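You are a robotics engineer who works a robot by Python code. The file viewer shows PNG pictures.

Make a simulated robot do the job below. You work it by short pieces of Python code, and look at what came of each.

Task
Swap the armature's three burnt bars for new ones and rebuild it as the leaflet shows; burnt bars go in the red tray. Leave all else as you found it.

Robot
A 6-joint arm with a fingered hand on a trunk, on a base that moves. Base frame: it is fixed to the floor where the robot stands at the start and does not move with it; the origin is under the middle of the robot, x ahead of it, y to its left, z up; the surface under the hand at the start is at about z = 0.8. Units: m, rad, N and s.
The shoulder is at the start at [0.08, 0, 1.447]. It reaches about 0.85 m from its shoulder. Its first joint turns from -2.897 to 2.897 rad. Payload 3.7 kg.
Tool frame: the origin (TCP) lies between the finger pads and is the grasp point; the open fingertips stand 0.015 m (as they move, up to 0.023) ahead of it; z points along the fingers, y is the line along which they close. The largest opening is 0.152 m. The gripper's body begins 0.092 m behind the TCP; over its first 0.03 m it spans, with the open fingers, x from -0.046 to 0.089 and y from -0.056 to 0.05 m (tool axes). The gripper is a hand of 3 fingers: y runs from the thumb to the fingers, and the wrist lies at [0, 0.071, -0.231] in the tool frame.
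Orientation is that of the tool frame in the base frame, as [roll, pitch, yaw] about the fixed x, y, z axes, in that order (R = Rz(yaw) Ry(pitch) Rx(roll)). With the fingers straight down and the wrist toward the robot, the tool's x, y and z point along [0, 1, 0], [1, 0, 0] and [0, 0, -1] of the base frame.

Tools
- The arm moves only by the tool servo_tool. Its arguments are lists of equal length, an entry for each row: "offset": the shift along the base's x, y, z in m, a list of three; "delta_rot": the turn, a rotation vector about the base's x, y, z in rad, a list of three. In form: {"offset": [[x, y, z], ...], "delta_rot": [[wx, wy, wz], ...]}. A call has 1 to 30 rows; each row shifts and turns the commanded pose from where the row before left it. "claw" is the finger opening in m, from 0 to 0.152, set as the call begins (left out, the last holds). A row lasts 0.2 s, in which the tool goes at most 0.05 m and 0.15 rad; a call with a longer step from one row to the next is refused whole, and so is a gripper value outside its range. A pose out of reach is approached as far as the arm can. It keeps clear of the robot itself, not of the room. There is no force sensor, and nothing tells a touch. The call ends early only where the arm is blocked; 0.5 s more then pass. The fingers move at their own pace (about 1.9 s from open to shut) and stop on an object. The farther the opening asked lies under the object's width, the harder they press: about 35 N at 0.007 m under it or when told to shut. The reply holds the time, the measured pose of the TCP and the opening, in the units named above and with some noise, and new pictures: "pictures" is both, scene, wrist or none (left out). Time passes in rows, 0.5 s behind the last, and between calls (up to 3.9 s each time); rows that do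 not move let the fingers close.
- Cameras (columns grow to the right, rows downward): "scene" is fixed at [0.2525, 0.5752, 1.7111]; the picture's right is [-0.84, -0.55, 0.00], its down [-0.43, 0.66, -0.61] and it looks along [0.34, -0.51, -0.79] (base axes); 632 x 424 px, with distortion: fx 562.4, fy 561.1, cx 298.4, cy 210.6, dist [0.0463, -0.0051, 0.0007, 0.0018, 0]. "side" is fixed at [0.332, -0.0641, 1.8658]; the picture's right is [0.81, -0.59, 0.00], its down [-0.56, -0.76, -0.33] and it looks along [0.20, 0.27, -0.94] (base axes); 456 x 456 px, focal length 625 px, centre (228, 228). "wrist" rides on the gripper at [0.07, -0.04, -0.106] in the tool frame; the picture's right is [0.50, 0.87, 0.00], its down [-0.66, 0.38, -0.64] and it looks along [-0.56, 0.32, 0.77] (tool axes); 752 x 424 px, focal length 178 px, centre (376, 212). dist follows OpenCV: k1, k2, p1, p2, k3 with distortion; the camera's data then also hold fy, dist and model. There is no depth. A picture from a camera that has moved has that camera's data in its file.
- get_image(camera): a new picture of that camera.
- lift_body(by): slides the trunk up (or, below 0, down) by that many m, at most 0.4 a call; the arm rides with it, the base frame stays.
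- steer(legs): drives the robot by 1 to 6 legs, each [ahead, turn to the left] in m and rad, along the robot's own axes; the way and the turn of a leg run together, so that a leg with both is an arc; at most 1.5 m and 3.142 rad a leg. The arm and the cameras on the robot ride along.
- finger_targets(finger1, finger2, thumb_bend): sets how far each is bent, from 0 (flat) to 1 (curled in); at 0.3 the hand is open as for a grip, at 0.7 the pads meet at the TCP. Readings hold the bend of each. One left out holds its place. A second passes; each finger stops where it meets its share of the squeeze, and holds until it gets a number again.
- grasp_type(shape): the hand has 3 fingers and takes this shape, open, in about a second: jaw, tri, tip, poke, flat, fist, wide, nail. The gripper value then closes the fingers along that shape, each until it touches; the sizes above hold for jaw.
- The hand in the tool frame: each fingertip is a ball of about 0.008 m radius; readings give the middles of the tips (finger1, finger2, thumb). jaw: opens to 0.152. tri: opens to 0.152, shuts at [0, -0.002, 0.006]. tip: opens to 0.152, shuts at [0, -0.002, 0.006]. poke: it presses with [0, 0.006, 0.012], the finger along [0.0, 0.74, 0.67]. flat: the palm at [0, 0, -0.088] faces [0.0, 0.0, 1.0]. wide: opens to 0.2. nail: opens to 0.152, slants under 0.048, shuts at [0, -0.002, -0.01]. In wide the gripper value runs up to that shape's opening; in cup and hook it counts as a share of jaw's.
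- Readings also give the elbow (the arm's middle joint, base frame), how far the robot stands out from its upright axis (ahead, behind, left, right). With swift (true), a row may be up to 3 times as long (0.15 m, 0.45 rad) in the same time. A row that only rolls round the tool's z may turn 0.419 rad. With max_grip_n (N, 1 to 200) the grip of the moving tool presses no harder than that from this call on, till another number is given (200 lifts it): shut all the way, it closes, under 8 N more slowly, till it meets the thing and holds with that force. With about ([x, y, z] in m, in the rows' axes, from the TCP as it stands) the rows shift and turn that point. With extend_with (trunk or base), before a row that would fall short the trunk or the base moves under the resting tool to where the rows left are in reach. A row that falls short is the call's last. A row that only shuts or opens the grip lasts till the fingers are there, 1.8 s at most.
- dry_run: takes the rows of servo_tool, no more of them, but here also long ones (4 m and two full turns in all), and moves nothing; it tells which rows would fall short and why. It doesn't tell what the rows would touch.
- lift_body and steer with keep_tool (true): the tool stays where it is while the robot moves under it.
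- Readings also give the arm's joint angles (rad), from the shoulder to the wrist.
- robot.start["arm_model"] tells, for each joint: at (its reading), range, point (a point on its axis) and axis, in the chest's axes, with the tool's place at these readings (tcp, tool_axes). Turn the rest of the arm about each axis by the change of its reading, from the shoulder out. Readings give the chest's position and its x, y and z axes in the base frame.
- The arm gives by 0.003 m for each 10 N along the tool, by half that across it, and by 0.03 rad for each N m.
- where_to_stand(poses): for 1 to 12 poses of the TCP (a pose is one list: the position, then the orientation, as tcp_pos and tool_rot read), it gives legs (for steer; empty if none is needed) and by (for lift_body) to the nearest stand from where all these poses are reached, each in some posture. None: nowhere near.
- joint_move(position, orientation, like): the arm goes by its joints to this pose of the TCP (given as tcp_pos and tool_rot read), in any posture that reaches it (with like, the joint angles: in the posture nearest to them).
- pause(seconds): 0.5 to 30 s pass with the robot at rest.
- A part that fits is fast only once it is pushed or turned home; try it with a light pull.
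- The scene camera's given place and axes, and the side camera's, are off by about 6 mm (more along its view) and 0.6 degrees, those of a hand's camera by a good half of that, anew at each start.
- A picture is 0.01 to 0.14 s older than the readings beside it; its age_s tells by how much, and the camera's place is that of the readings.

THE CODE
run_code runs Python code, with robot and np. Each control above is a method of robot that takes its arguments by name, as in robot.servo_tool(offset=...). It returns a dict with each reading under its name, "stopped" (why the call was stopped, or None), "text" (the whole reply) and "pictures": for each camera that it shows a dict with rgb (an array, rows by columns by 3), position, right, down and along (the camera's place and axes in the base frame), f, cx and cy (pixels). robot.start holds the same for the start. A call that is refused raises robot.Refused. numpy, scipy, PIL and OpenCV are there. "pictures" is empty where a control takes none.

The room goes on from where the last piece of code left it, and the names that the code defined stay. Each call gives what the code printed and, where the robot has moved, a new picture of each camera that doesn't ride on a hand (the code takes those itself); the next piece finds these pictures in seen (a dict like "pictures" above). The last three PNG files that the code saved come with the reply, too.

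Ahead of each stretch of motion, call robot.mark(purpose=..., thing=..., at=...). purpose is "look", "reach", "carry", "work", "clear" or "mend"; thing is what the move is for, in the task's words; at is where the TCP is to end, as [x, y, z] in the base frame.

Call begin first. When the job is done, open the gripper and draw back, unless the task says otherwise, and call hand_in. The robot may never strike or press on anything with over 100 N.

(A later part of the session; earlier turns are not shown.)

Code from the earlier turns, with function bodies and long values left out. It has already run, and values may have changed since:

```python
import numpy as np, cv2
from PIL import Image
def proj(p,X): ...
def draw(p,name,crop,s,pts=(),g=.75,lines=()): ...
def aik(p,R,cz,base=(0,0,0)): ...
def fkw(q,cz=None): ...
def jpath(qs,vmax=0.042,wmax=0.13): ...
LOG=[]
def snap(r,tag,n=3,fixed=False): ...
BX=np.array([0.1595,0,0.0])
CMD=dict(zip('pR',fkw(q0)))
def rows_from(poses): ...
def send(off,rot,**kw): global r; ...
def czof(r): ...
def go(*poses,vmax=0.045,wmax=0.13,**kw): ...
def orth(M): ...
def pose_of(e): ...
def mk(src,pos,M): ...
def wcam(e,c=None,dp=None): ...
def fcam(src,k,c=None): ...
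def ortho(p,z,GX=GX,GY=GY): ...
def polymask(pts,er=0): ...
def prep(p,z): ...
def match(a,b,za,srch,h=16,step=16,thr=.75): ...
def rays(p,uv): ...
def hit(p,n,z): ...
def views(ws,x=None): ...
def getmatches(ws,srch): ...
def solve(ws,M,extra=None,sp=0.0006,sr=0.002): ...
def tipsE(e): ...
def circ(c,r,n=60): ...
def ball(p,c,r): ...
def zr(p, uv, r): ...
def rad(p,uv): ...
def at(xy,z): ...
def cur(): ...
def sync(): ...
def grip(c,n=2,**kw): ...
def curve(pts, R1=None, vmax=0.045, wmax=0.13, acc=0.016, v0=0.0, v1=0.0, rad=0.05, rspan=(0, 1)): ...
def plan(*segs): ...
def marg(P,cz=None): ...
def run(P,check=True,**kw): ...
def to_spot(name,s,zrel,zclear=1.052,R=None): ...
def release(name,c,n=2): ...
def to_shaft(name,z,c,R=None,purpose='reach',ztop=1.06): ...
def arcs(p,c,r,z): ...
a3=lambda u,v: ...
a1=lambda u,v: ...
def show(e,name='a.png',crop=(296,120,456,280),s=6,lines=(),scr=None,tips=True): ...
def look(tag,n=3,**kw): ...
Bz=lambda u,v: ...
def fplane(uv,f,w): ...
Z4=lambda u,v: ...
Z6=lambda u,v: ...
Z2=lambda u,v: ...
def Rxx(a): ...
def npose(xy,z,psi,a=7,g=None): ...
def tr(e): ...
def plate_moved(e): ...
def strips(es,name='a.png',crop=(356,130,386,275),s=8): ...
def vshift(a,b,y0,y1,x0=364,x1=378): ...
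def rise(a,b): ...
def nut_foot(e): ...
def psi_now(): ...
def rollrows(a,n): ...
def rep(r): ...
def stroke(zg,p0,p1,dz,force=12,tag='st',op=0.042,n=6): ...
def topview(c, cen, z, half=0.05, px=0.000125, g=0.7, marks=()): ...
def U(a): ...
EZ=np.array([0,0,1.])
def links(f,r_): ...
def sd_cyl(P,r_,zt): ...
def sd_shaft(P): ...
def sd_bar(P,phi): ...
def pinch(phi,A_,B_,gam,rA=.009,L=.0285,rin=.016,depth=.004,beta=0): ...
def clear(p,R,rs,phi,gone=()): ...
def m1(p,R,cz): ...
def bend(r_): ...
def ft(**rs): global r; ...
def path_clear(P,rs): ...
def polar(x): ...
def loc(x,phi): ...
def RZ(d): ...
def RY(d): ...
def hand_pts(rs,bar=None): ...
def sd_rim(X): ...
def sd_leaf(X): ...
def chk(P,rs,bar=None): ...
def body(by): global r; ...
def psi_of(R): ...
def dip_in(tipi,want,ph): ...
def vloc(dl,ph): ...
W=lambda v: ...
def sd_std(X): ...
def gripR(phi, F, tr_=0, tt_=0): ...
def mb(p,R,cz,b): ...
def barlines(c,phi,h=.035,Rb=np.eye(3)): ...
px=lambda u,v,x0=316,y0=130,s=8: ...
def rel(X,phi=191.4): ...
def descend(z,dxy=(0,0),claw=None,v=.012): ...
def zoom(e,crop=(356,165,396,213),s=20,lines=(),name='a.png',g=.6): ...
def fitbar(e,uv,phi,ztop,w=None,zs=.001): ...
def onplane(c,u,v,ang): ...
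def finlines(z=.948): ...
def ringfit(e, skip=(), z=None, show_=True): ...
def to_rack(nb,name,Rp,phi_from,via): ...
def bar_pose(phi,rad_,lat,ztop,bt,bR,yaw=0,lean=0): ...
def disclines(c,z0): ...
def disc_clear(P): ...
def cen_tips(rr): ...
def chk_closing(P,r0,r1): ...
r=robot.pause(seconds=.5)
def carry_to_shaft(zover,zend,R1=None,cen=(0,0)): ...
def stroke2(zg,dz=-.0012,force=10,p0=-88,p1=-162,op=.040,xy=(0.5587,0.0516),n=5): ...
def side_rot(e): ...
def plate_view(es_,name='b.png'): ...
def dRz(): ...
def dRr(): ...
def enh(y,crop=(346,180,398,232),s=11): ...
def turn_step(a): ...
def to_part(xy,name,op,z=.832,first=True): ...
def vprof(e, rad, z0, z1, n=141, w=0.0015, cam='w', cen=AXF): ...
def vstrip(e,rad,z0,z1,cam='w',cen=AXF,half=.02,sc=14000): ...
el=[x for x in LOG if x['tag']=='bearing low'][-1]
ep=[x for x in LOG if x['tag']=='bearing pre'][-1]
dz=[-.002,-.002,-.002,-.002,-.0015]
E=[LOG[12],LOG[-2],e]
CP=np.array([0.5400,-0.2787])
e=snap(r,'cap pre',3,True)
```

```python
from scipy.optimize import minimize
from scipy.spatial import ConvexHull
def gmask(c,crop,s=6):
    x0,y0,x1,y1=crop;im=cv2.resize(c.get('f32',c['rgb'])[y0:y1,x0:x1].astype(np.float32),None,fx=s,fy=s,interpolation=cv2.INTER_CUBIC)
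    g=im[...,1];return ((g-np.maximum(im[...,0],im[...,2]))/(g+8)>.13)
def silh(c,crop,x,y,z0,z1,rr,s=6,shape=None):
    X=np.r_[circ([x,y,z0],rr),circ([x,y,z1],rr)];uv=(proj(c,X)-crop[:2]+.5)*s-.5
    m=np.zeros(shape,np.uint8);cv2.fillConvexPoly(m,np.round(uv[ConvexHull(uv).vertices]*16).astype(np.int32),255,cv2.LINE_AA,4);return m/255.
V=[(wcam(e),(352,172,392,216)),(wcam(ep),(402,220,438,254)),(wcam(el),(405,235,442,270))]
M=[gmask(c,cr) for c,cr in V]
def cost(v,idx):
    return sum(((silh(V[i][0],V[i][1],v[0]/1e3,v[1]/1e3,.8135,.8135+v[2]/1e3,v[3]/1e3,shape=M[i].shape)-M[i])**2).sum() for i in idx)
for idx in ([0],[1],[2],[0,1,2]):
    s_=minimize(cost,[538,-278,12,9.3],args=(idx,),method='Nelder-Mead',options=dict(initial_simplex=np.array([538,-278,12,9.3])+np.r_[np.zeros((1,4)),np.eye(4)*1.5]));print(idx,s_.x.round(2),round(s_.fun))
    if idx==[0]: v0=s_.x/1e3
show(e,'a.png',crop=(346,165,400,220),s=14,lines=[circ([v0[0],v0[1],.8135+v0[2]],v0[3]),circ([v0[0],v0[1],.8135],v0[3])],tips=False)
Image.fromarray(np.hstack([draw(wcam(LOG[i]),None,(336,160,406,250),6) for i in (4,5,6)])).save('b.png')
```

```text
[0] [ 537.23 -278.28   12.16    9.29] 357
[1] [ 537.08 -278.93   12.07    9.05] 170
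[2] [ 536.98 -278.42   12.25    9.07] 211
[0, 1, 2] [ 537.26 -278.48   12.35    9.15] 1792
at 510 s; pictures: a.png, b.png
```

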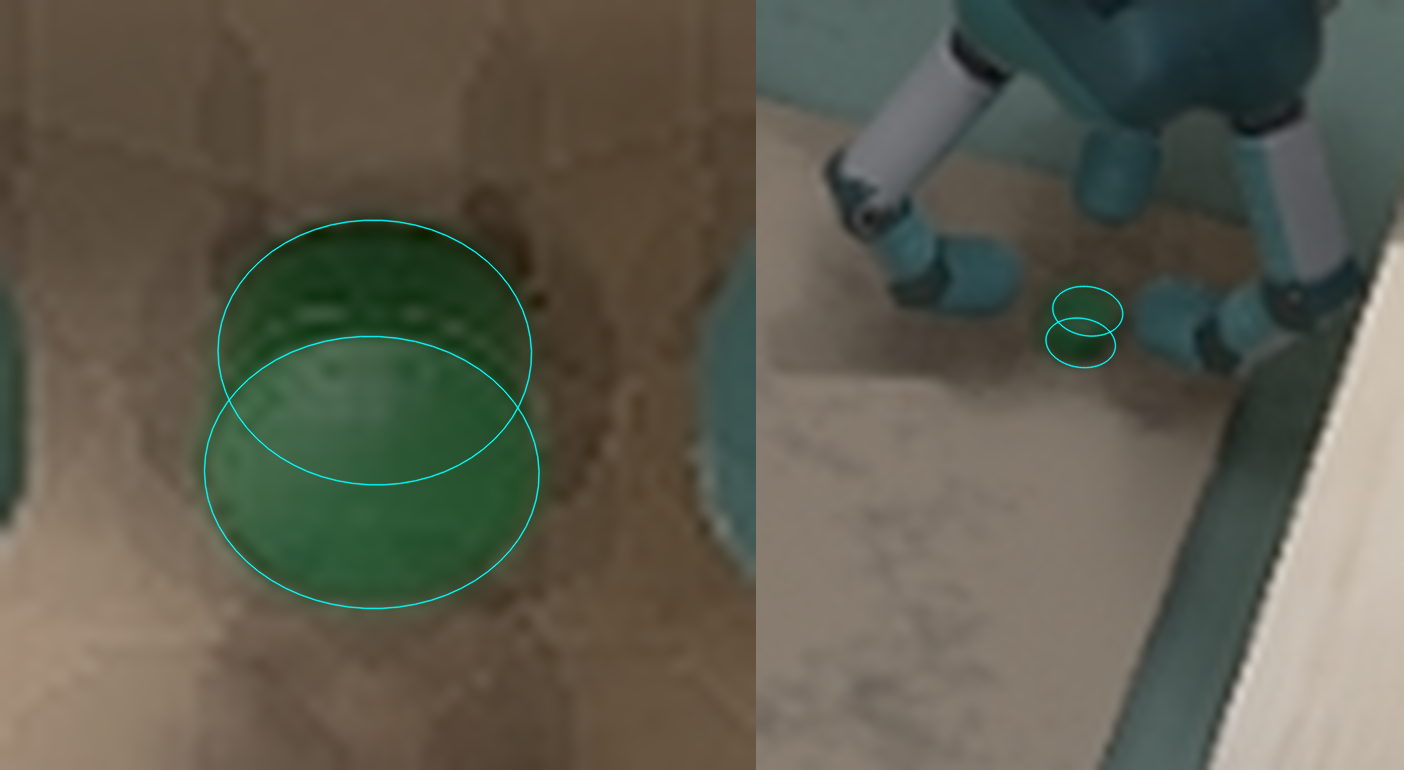

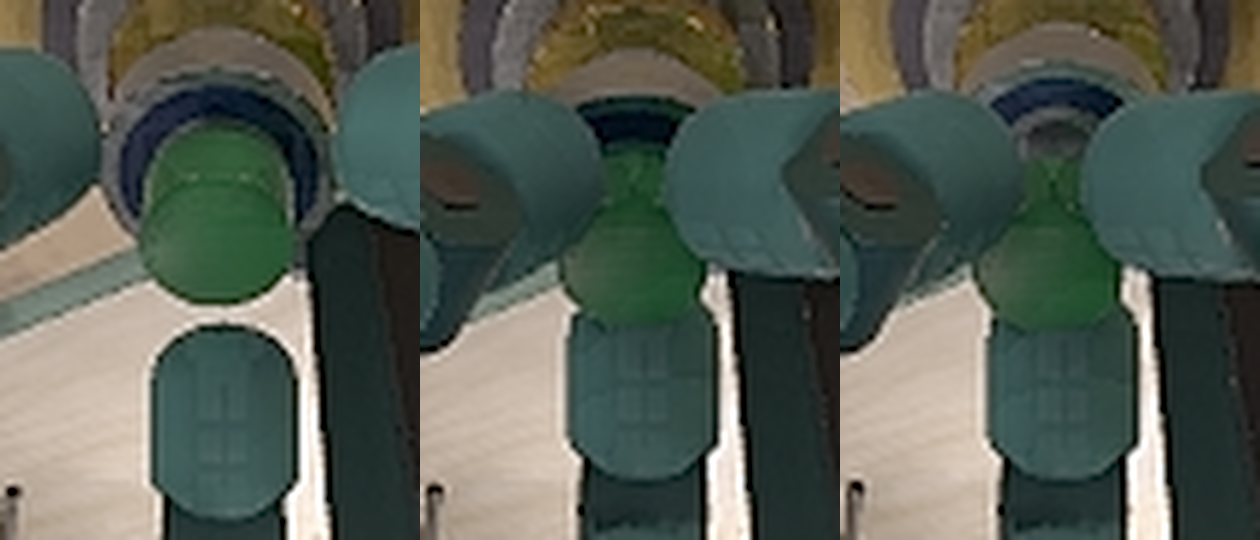

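```python
descend(.8112,(-.0024,-.0003))
print(cur()[0])
grip(0.0,2,max_grip_n=10)
print(cur()[0],r['opening'],r['fingertips'],cen_tips(r))
e=snap(r,'cap gripped',3,True);p0=pose_of(e)[0]
show(e,'a.png',crop=(346,180,396,236),s=16,lines=[circ([v0[0],v0[1],.8135+v0[2]],v0[3]),circ([v0[0],v0[1],.8135],v0[3])],tips=False)
```

```text
Traceback (most recent call last):
  File "code195", line 1, in <module>
    descend(.8112,(-.0024,-.0003))
    ~~~~~~~^^^^^^^^^^^^^^^^^^^^^^^
  File "code116", line 3, in descend
    return run(plan(dict(pts=[CMD['p']+d],vmax=v,acc=.006)),**kw)
  File "code23", line 29, in run
    assert min(m)>0.02,m
           ^^^^^^^^^^^
AssertionError: [0.0, 0.0, 0.0, 0.0]
at 510 s; pictures: none, as the robot has not moved
```

```python
print(CMD,r['joint angles'],czof(r),BX)
print(aik(CMD['p'],CMD['R'],czof(r),BX))
```

```text
{'p': array([ 0.5408, -0.2789,  0.8358]), 'R': array([[ 0.7071, -0.7071, -0.    ],
       [-0.7071, -0.7071,  0.    ],
       [ 0.    , -0.    , -1.    ]])} [0.92, 0.408, 0.0, 0.925, 0.693, -1.477, 1.316] 1.4580000000000002 [0.1595 0.     0.    ]
[(np.float64(0.0), array([ 0.9182,  0.4032,  0.    ,  0.9469,  0.694 , -1.4863,  1.328 ])), (np.float64(0.0), array([ 0.9182,  0.4032,  0.    ,  0.9469, -2.4476,  1.4863, -1.8136]))]
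at 510 s; pictures: none, as the robot has not moved
```

```python
idx=[0,1,3,4,5,6]
print(cur()[0],m1(CMD['p'],CMD['R'],czof(r)))
descend(.8112,(-.0024,-.0003))
print(cur()[0])
grip(0.0,2,max_grip_n=10)
print(cur()[0],r['opening'],r['fingertips'],cen_tips(r))
e=snap(r,'cap gripped',3,True);p0=pose_of(e)[0]
show(e,'a.png',crop=(346,180,396,236),s=16,lines=[circ([v0[0],v0[1],.8135+v0[2]],v0[3]),circ([v0[0],v0[1],.8135],v0[3])],tips=False)
```

```text
[ 0.5395 -0.2788  0.8325] (0.52, 1.3)
t 511.5 cmd [ 0.5384 -0.2792  0.8145] read [ 0.5382 -0.279   0.8115] fk [ 0.5376 -0.2795  0.8112] dR [0.0009 0.0013 0.0026] open 0.0376 bend [0.65, 0.65, 0.51] cz 1.458
[ 0.5376 -0.2795  0.8112]
t 513.0 cmd [ 0.5384 -0.2792  0.8145] read [ 0.5381 -0.2787  0.8111] fk [ 0.5375 -0.2799  0.8112] dR [-0.0012  0.0012  0.0024] open 0.0169 bend [0.73, 0.73, 0.57] cz 1.458
[ 0.5375 -0.2799  0.8112] 0.0169 [[0.013, 0.0068, -0.011], [-0.0122, 0.0069, -0.0109], [0.0003, -0.0176, -0.0109]] [ 0.0004 -0.0021  0.    ]
at 513 s; pictures: scene, side, a.png
```

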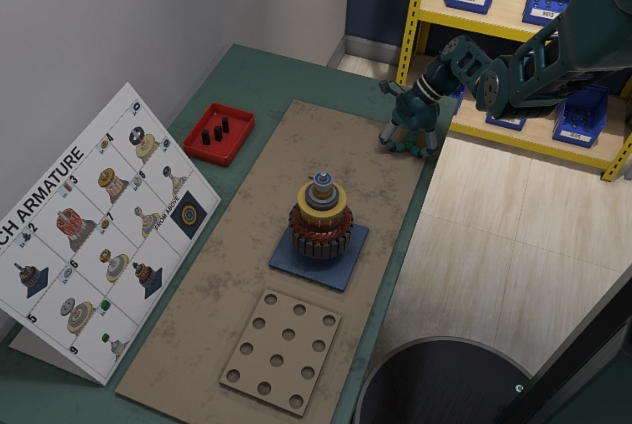

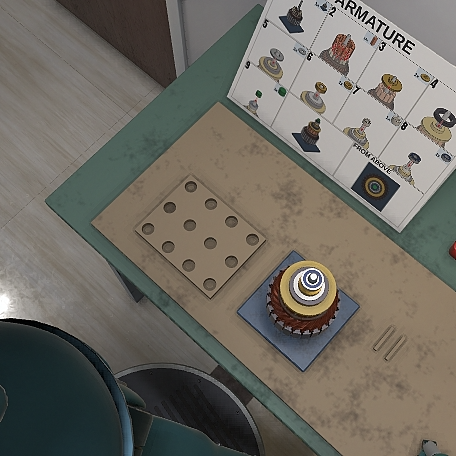

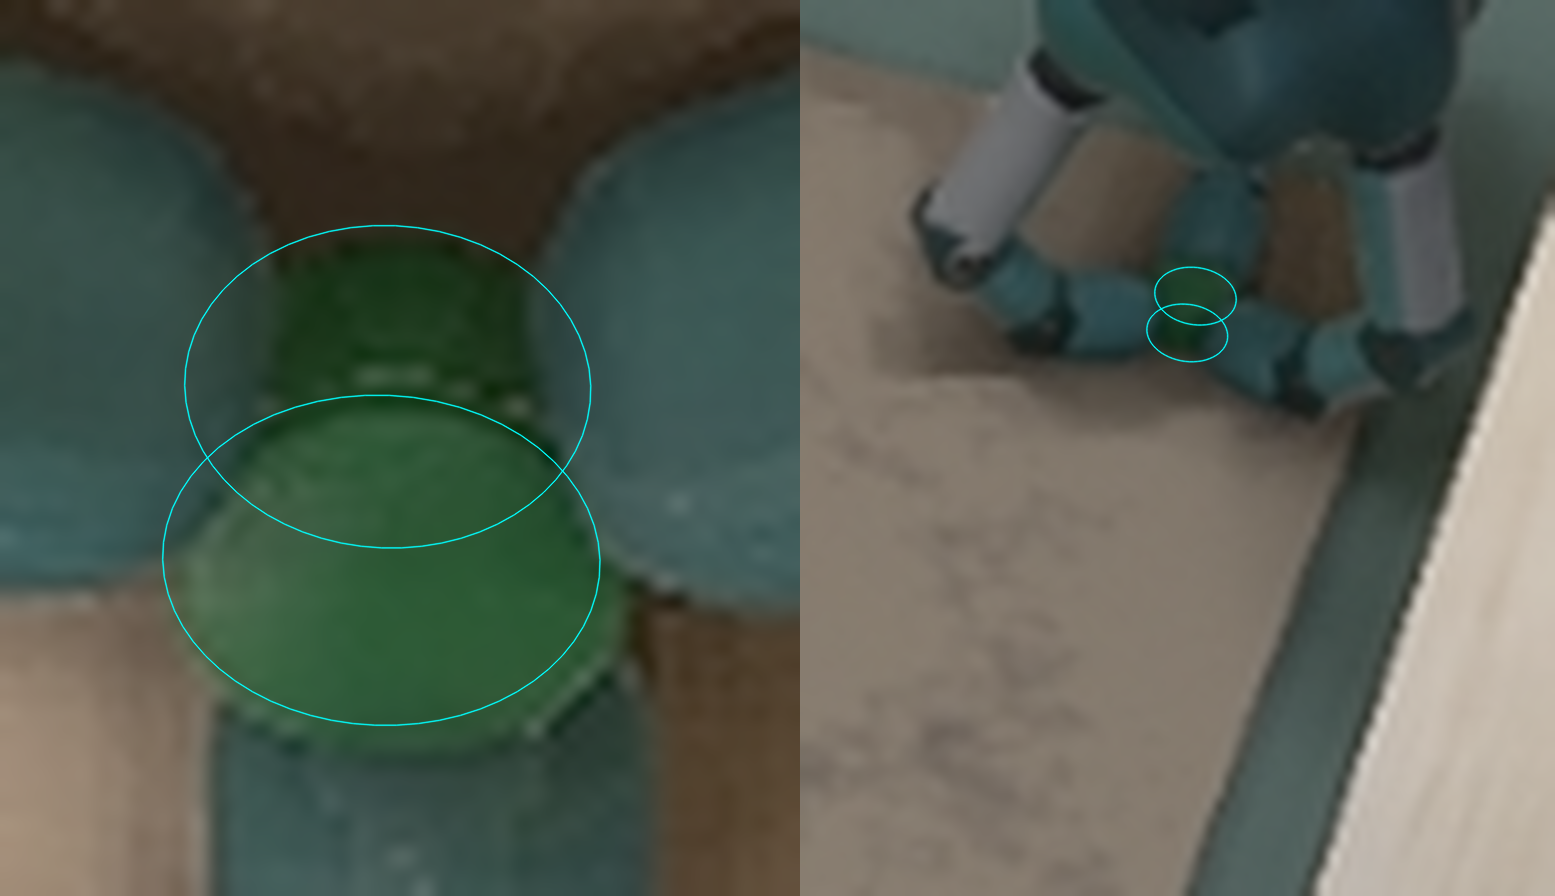

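```python
qc=np.array([-.001,.001,.0148])
robot.mark(purpose='carry',thing='green cap',at=[0.5575,0.051,1.02])
carry_to_shaft(1.046,1.033,cen=(.0013,.0008))
print(cur()[0],cur()[0]+qc,r['opening'],r['fingertips'],cen_tips(r))
e=snap(r,'cap over shaft',3,True)
p0=pose_of(e)[0];q=p0+qc
show(e,'a.png',crop=(336,160,406,240),s=11,lines=[circ(q,.0093),circ(q-.0123*EZ,.0093),circ(at(q[:2],1.019),.0157),circ(at(q[:2],1.019),.0064)],tips=False)
show(e,'b.png',crop=(336,160,406,240),s=11,scr=(300,150,346,200),tips=False)
```

```text
15 [0.57, 0.5, 0.41, 0.28, 0.17, 0.11, 0.09, 0.08, 0.08, 0.08, 0.1, 0.15, 0.19, 0.24, 0.27]
[256, 256, 256, 256, 242, 207, 166, 126, 86, 99, 99, 99, 99, 99, 99]
t 516.4 cmd [0.5579 0.0508 1.0355] read [0.5581 0.0513 1.0332] fk [0.5577 0.0506 1.0324] dR [-0.0017  0.0023  0.0009] open 0.0165 bend [0.73, 0.73, 0.57] cz 1.458
[0.5577 0.0506 1.0324] [0.5567 0.0516 1.0472] 0.0165 [[0.013, 0.0068, -0.011], [-0.0122, 0.0069, -0.0109], [0.0005, -0.0153, -0.0111]] [ 0.0004 -0.0006  0.    ]
at 516 s; pictures: scene, side, a.png, b.png
```

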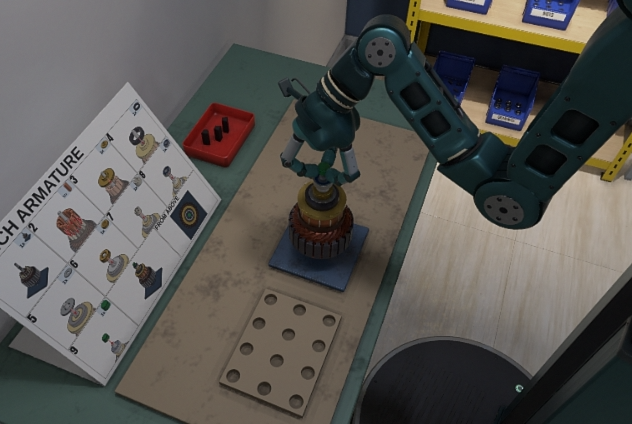

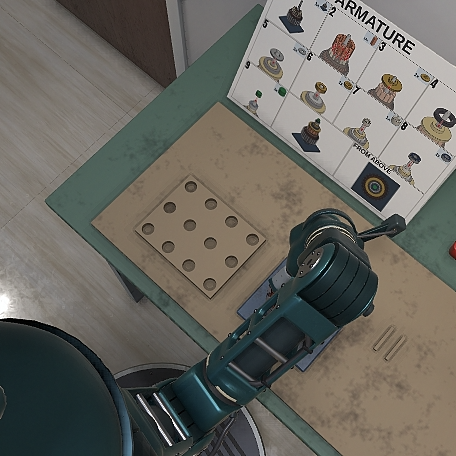

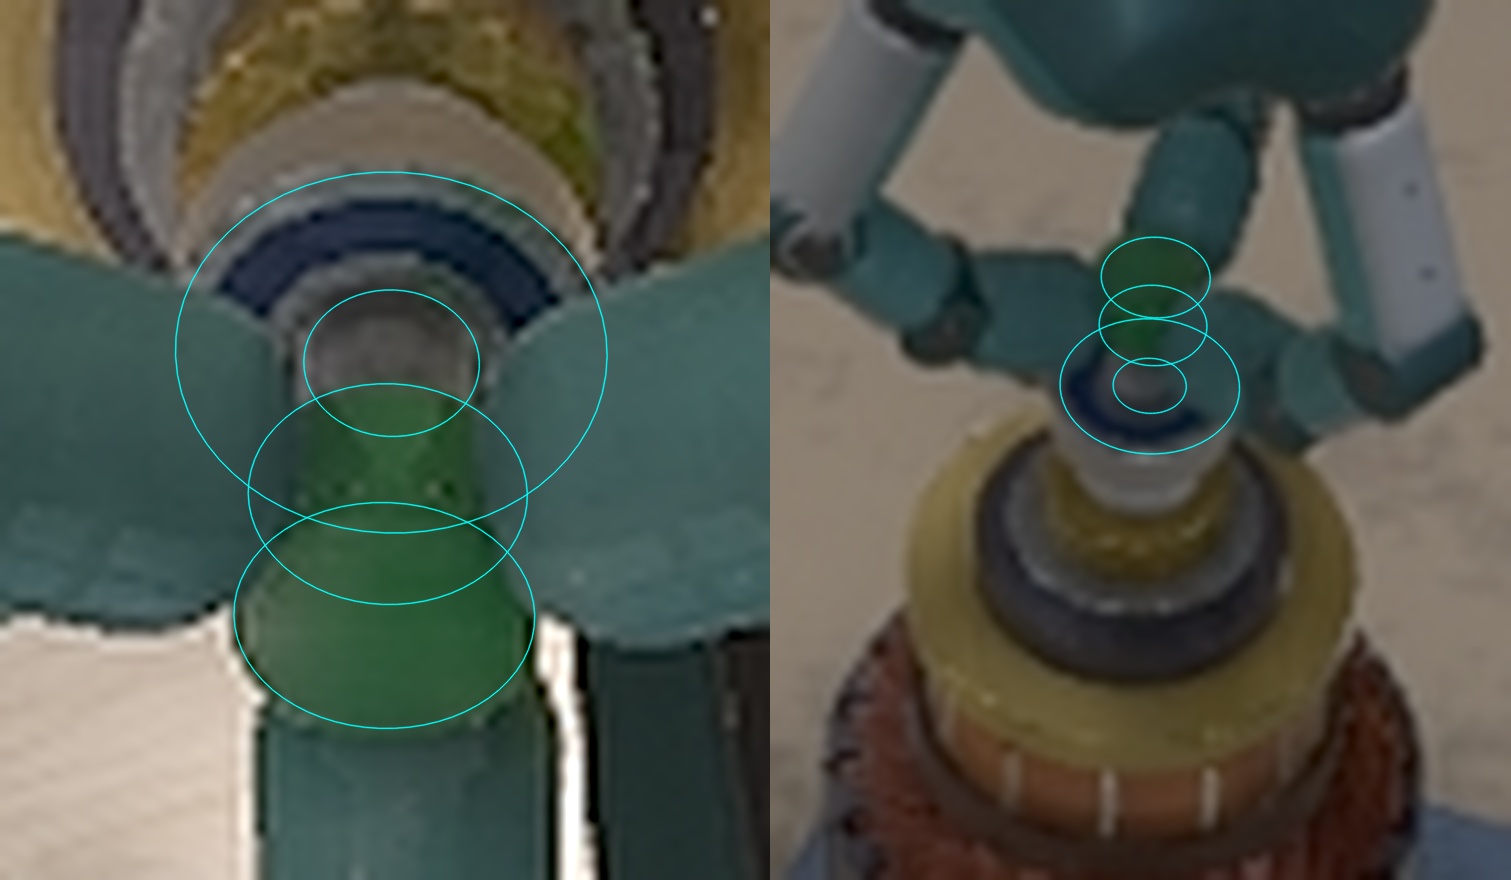

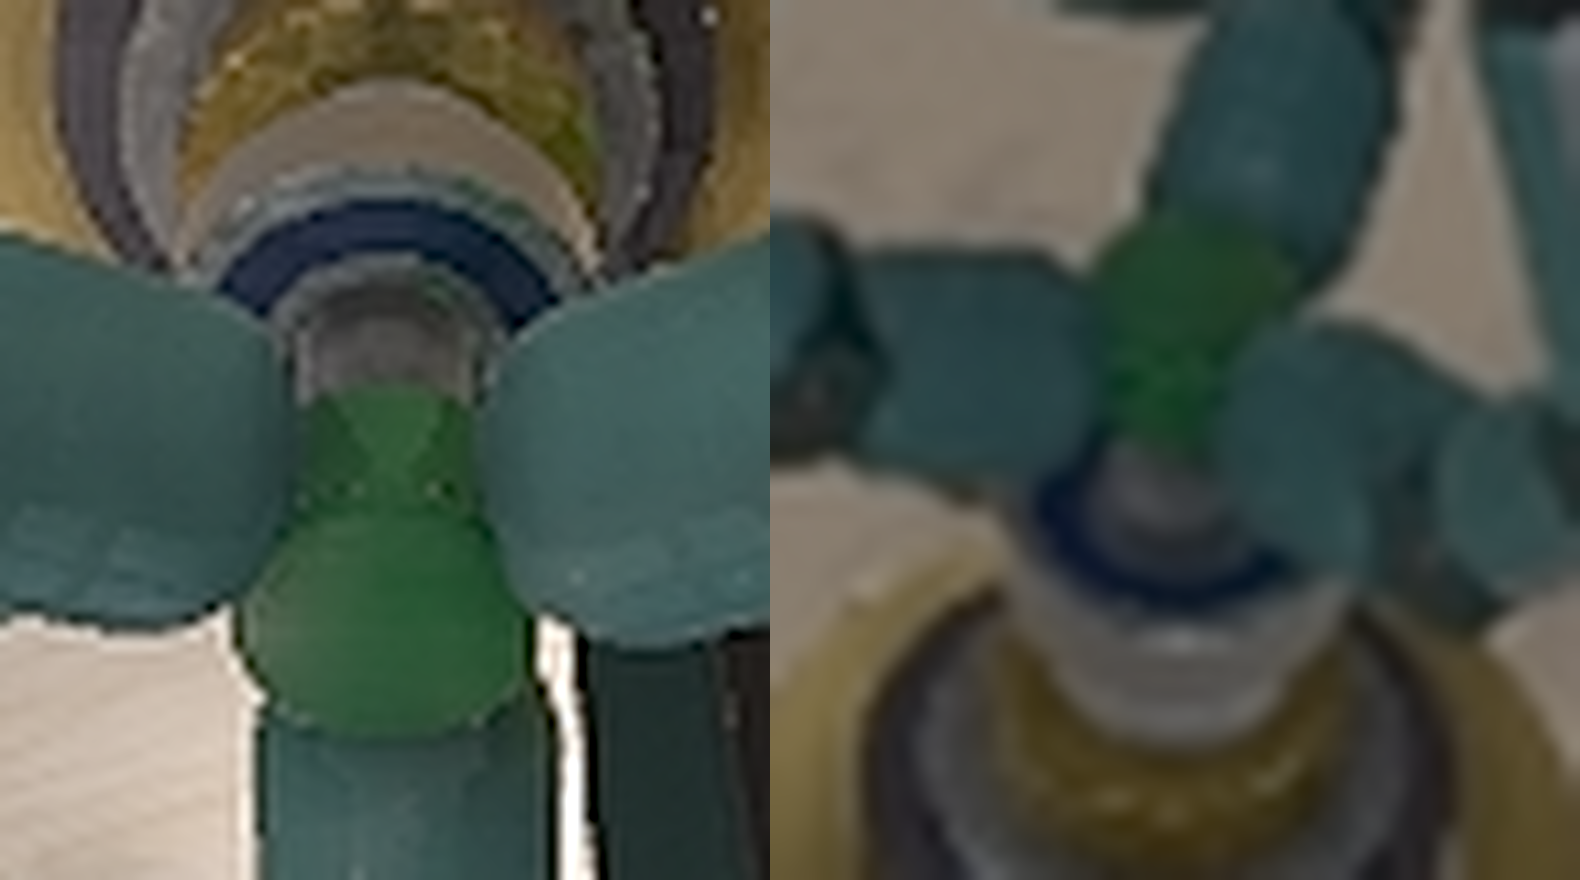

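```python
send([[.0005,.0001,-.002],[0,0,-.003],[0,0,-.003],[0,0,-.002]],[[0,0,0]]*4)
lag=cur()[0][2]-CMD['p'][2]+.0033;print('lag',lag,r['opening'],r['fingertips'])
e=snap(r,'cap on',3,True)
E=[LOG[4],e]
Image.fromarray(np.hstack([vstrip(e_,.0093,.995,1.065,half=.02,sc=12000) for e_ in E])).save('a.png')
Image.fromarray(np.hstack([vstrip(e_,.0093,.995,1.065,cam='s',half=.02,sc=12000) for e_ in E])).save('b.png')
```

```text
t 517.6 cmd [0.5584 0.0509 1.0255] read [0.5586 0.05   1.0222] fk [0.5571 0.051  1.022 ] dR [0.     0.0029 0.0015] open 0.0167 bend [0.73, 0.73, 0.57] cz 1.458
lag -0.00021634459773908505 0.0167 [[0.013, 0.0068, -0.011], [-0.0122, 0.0069, -0.0109], [0.0005, -0.0153, -0.0111]]
at 518 s; pictures: scene, side, a.png, b.png
```

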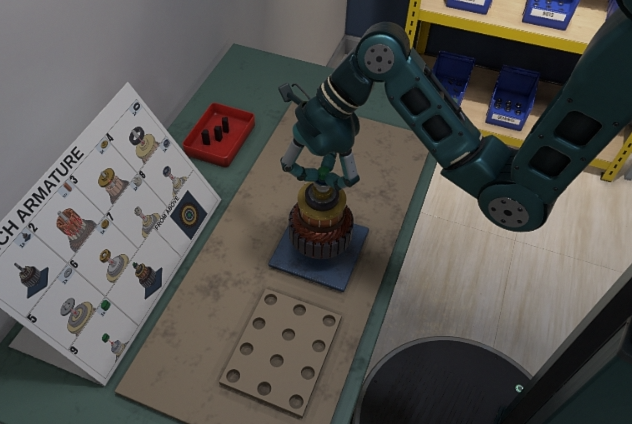

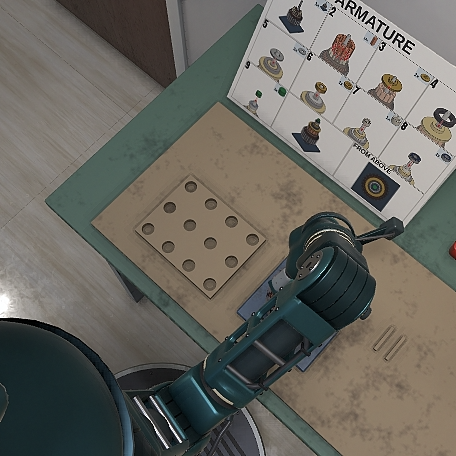

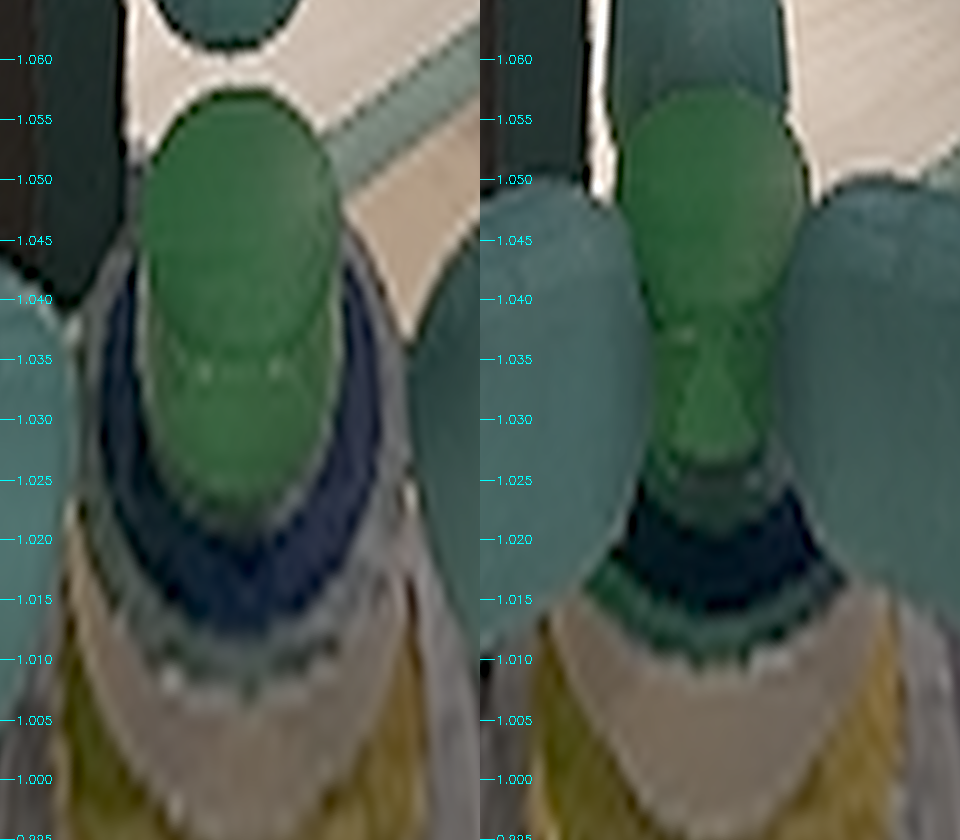

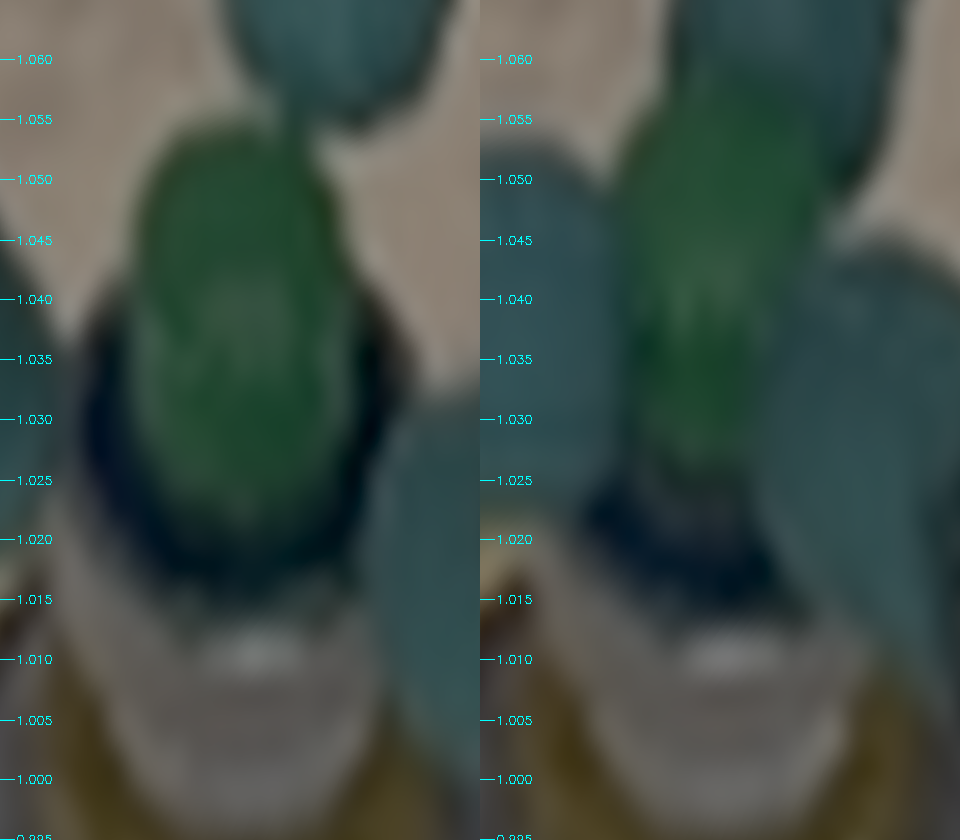

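```python
robot.mark(purpose='work',thing='green cap',at=[0.5575,0.051,1.018])
dz=[-.002,-.002,-.002,-.0015,-.001]
send([[0,0,d] for d in dz],[[0,0,0]]*len(dz),claw=0.0,max_grip_n=22)
print(cur()[0],cur()[0]-CMD['p'],r['opening'],r['fingertips'])
e=snap(r,'cap pressed',3,True)
E=[LOG[4],LOG[5],e]
Image.fromarray(np.hstack([vstrip(e_,.0093,.995,1.065,half=.02,sc=12000) for e_ in E])).save('a.png')
Image.fromarray(np.hstack([vstrip(e_,.0093,.995,1.065,cam='s',half=.02,sc=12000) for e_ in E])).save('b.png')
```

```text
t 519.1 cmd [0.5584 0.0509 1.017 ] read [0.5593 0.0506 1.0184] fk [0.5591 0.052  1.0173] dR [ 0.0015 -0.0016  0.0036] open 0.017 bend [0.73, 0.73, 0.58] cz 1.458
[0.5591 0.052  1.0173] [0.0007 0.0011 0.0003] 0.017 [[0.013, 0.0072, -0.0121], [-0.0125, 0.0071, -0.012], [-0.0001, -0.0147, -0.0119]]
at 519 s; pictures: scene, side, a.png, b.png
```

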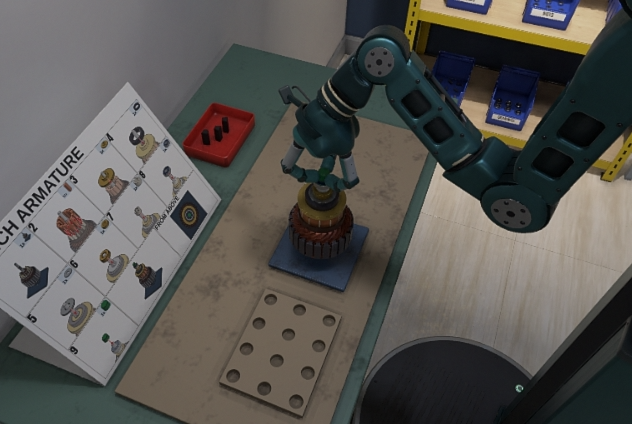

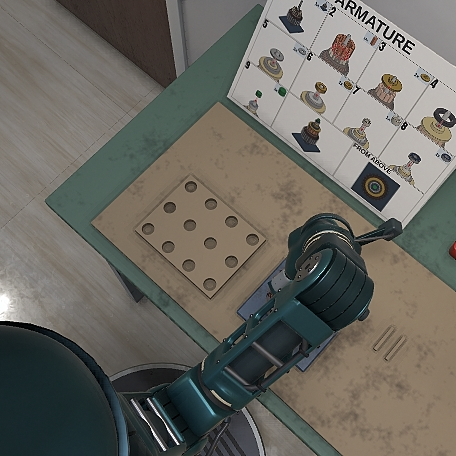

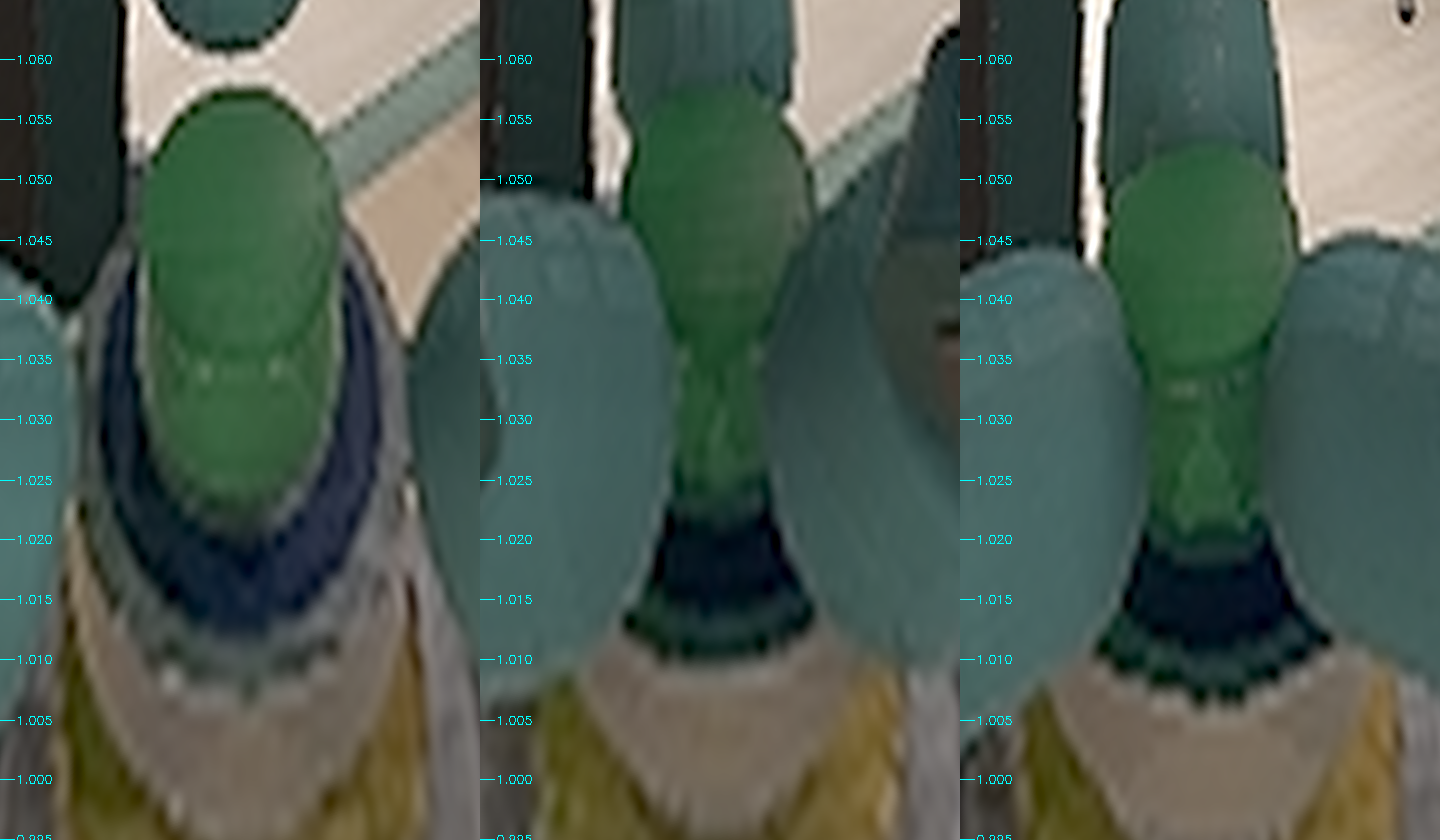

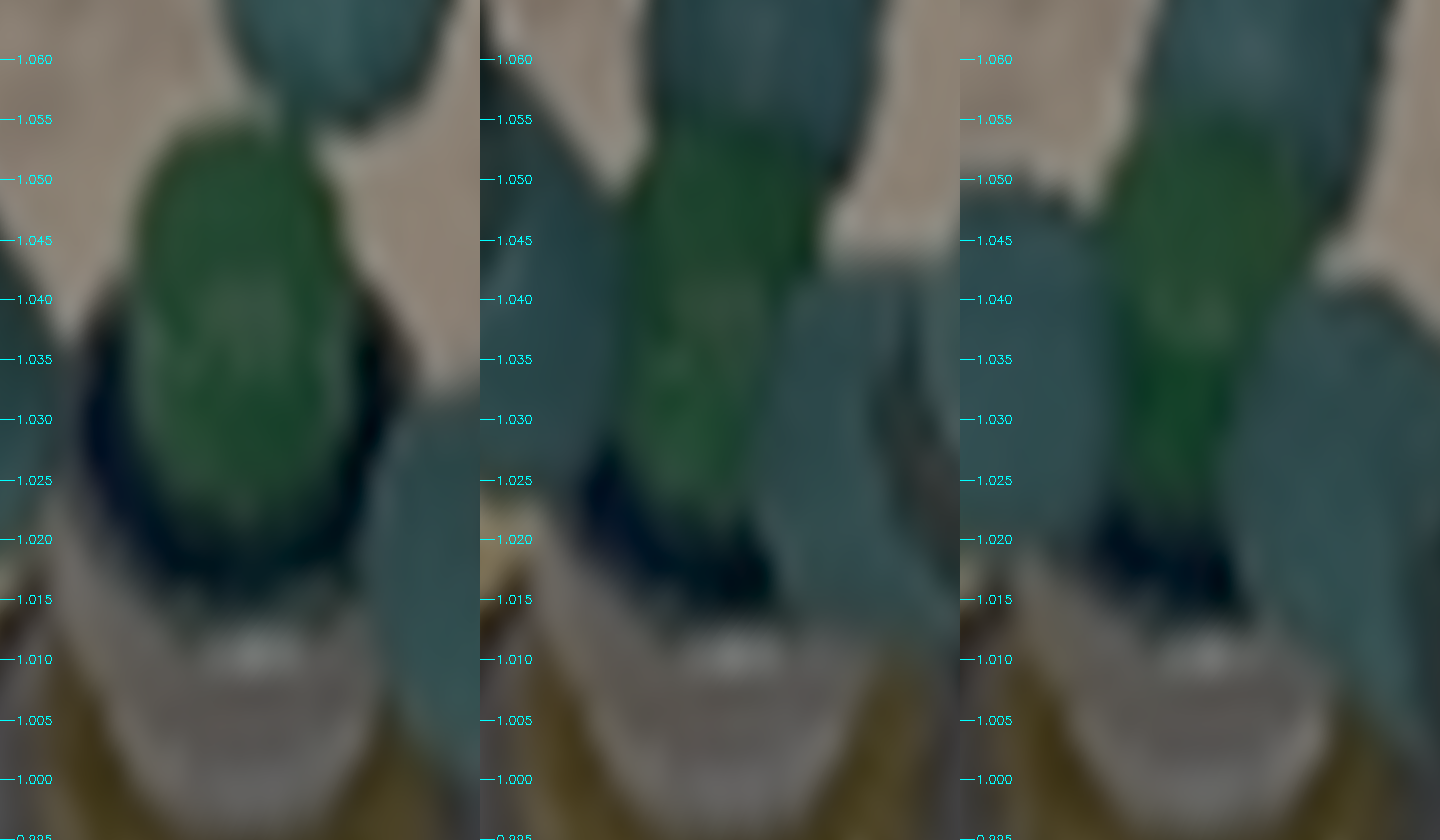

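```python
robot.mark(purpose='work',thing='green cap',at=[0.5575,0.051,1.02])
send([[0,0,.003],[0,0,.002],[0,0,.0013]],[[0,0,0]]*3)
print(cur()[0],cur()[0]-CMD['p'],r['opening'],r['fingertips'])
e=snap(r,'cap pulled',3,True)
E=[LOG[5],LOG[-2],e]
Image.fromarray(np.hstack([vstrip(e_,.0093,.995,1.065,half=.02,sc=12000) for e_ in E])).save('a.png')
Image.fromarray(np.hstack([vstrip(e_,.0093,.995,1.065,cam='s',half=.02,sc=12000) for e_ in E])).save('b.png')
```

```text
t 520.2 cmd [0.5584 0.0509 1.0233] read [0.5584 0.0508 1.0196] fk [0.558  0.0511 1.0197] dR [0.0004 0.0004 0.0021] open 0.0162 bend [0.73, 0.73, 0.58] cz 1.458
[0.558  0.0511 1.0197] [-0.0004  0.0002 -0.0036] 0.0162 [[0.0131, 0.0067, -0.0112], [-0.0118, 0.0069, -0.0106], [-0.0001, -0.0147, -0.0119]]
at 520 s; pictures: scene, side, a.png, b.png
```

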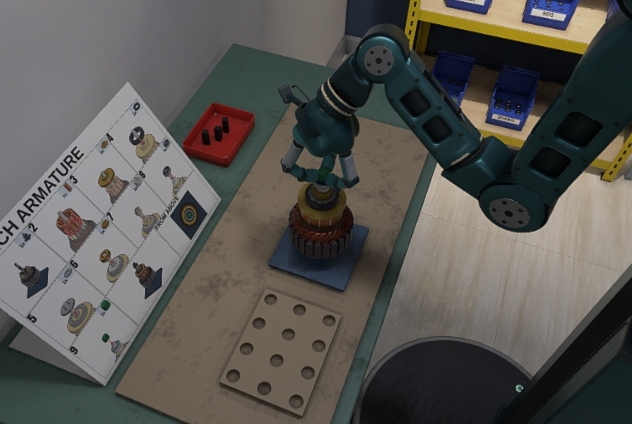

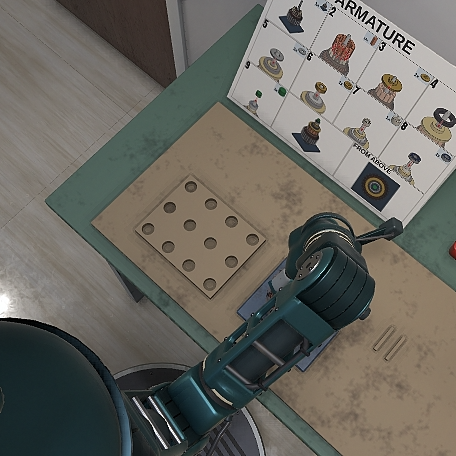

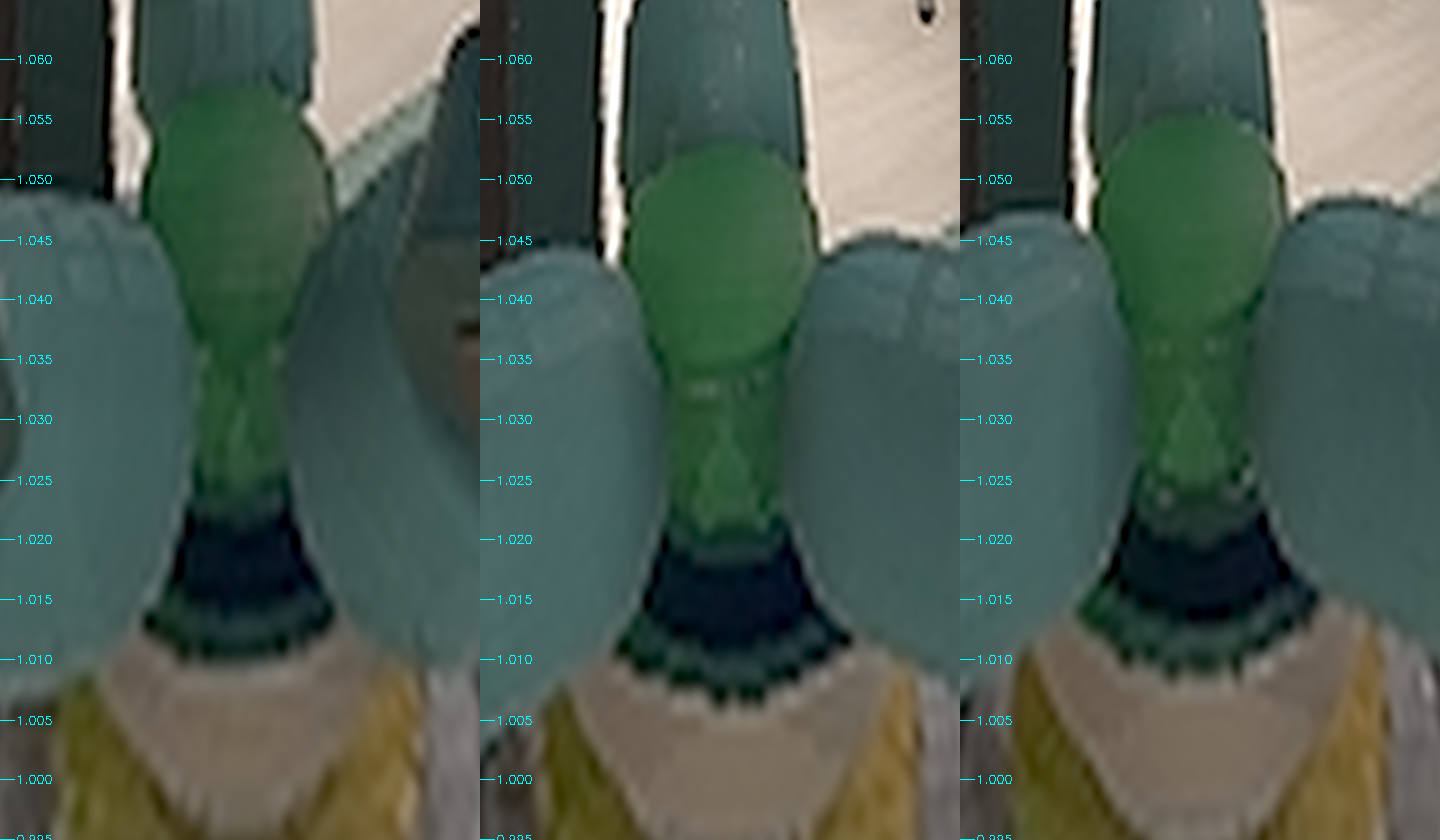

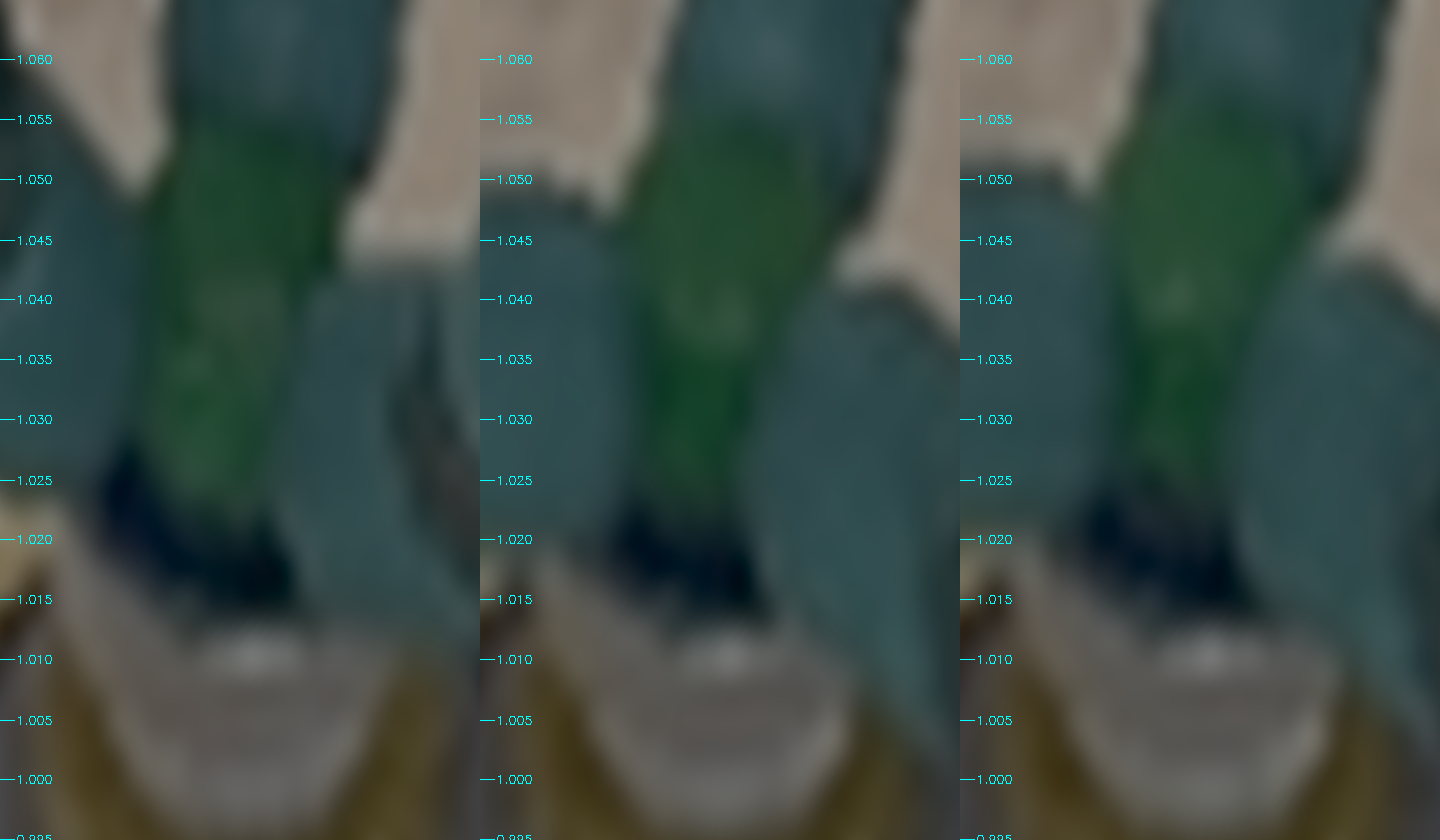

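```python
robot.mark(purpose='work',thing='green cap',at=[0.558,0.051,1.017])
dz=[.003,.004,.003,0,-.003,-.004,-.003]
send([[0,0,d] for d in dz],[[0,0,0]]*len(dz),claw=0.0,max_grip_n=30)
lag=cur()[0][2]-CMD['p'][2]+.0035;print('lag',lag,r['opening'],r['fingertips'])
if lag<.001:
    dz=[-.002,-.002,-.002,-.002,-.0015,-.001]
    send([[0,0,d] for d in dz],[[0,0,0]]*len(dz))
print(cur()[0],cur()[0]-CMD['p'],r['opening'],r['fingertips'])
e=snap(r,'cap pressed2',3,True)
E=[LOG[5],LOG[-3],e]
Image.fromarray(np.hstack([vstrip(e_,.0093,.995,1.065,half=.02,sc=12000) for e_ in E])).save('a.png')
Image.fromarray(np.hstack([vstrip(e_,.0093,.995,1.065,cam='s',half=.02,sc=12000) for e_ in E])).save('b.png')
```

```text
t 522.0 cmd [0.5584 0.0509 1.0233] read [0.558  0.0512 1.0196] fk [0.5576 0.0518 1.0204] dR [0.0008 0.0001 0.0033] open 0.016 bend [0.73, 0.73, 0.58] cz 1.458
lag 0.0006453080192553831 0.016 [[0.0131, 0.0067, -0.0112], [-0.0118, 0.0069, -0.0106], [0.0001, -0.0149, -0.0132]]
t 523.5 cmd [0.5584 0.0509 1.0128] read [0.5581 0.0518 1.0168] fk [0.5589 0.0516 1.0155] dR [ 0.0005 -0.0022  0.0021] open 0.017 bend [0.73, 0.73, 0.58] cz 1.458
[0.5589 0.0516 1.0155] [0.0005 0.0007 0.0027] 0.017 [[0.0126, 0.0066, -0.0115], [-0.0117, 0.0071, -0.0122], [0.0009, -0.0149, -0.0125]]
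at 524 s; pictures: scene, side, a.png, b.png
```

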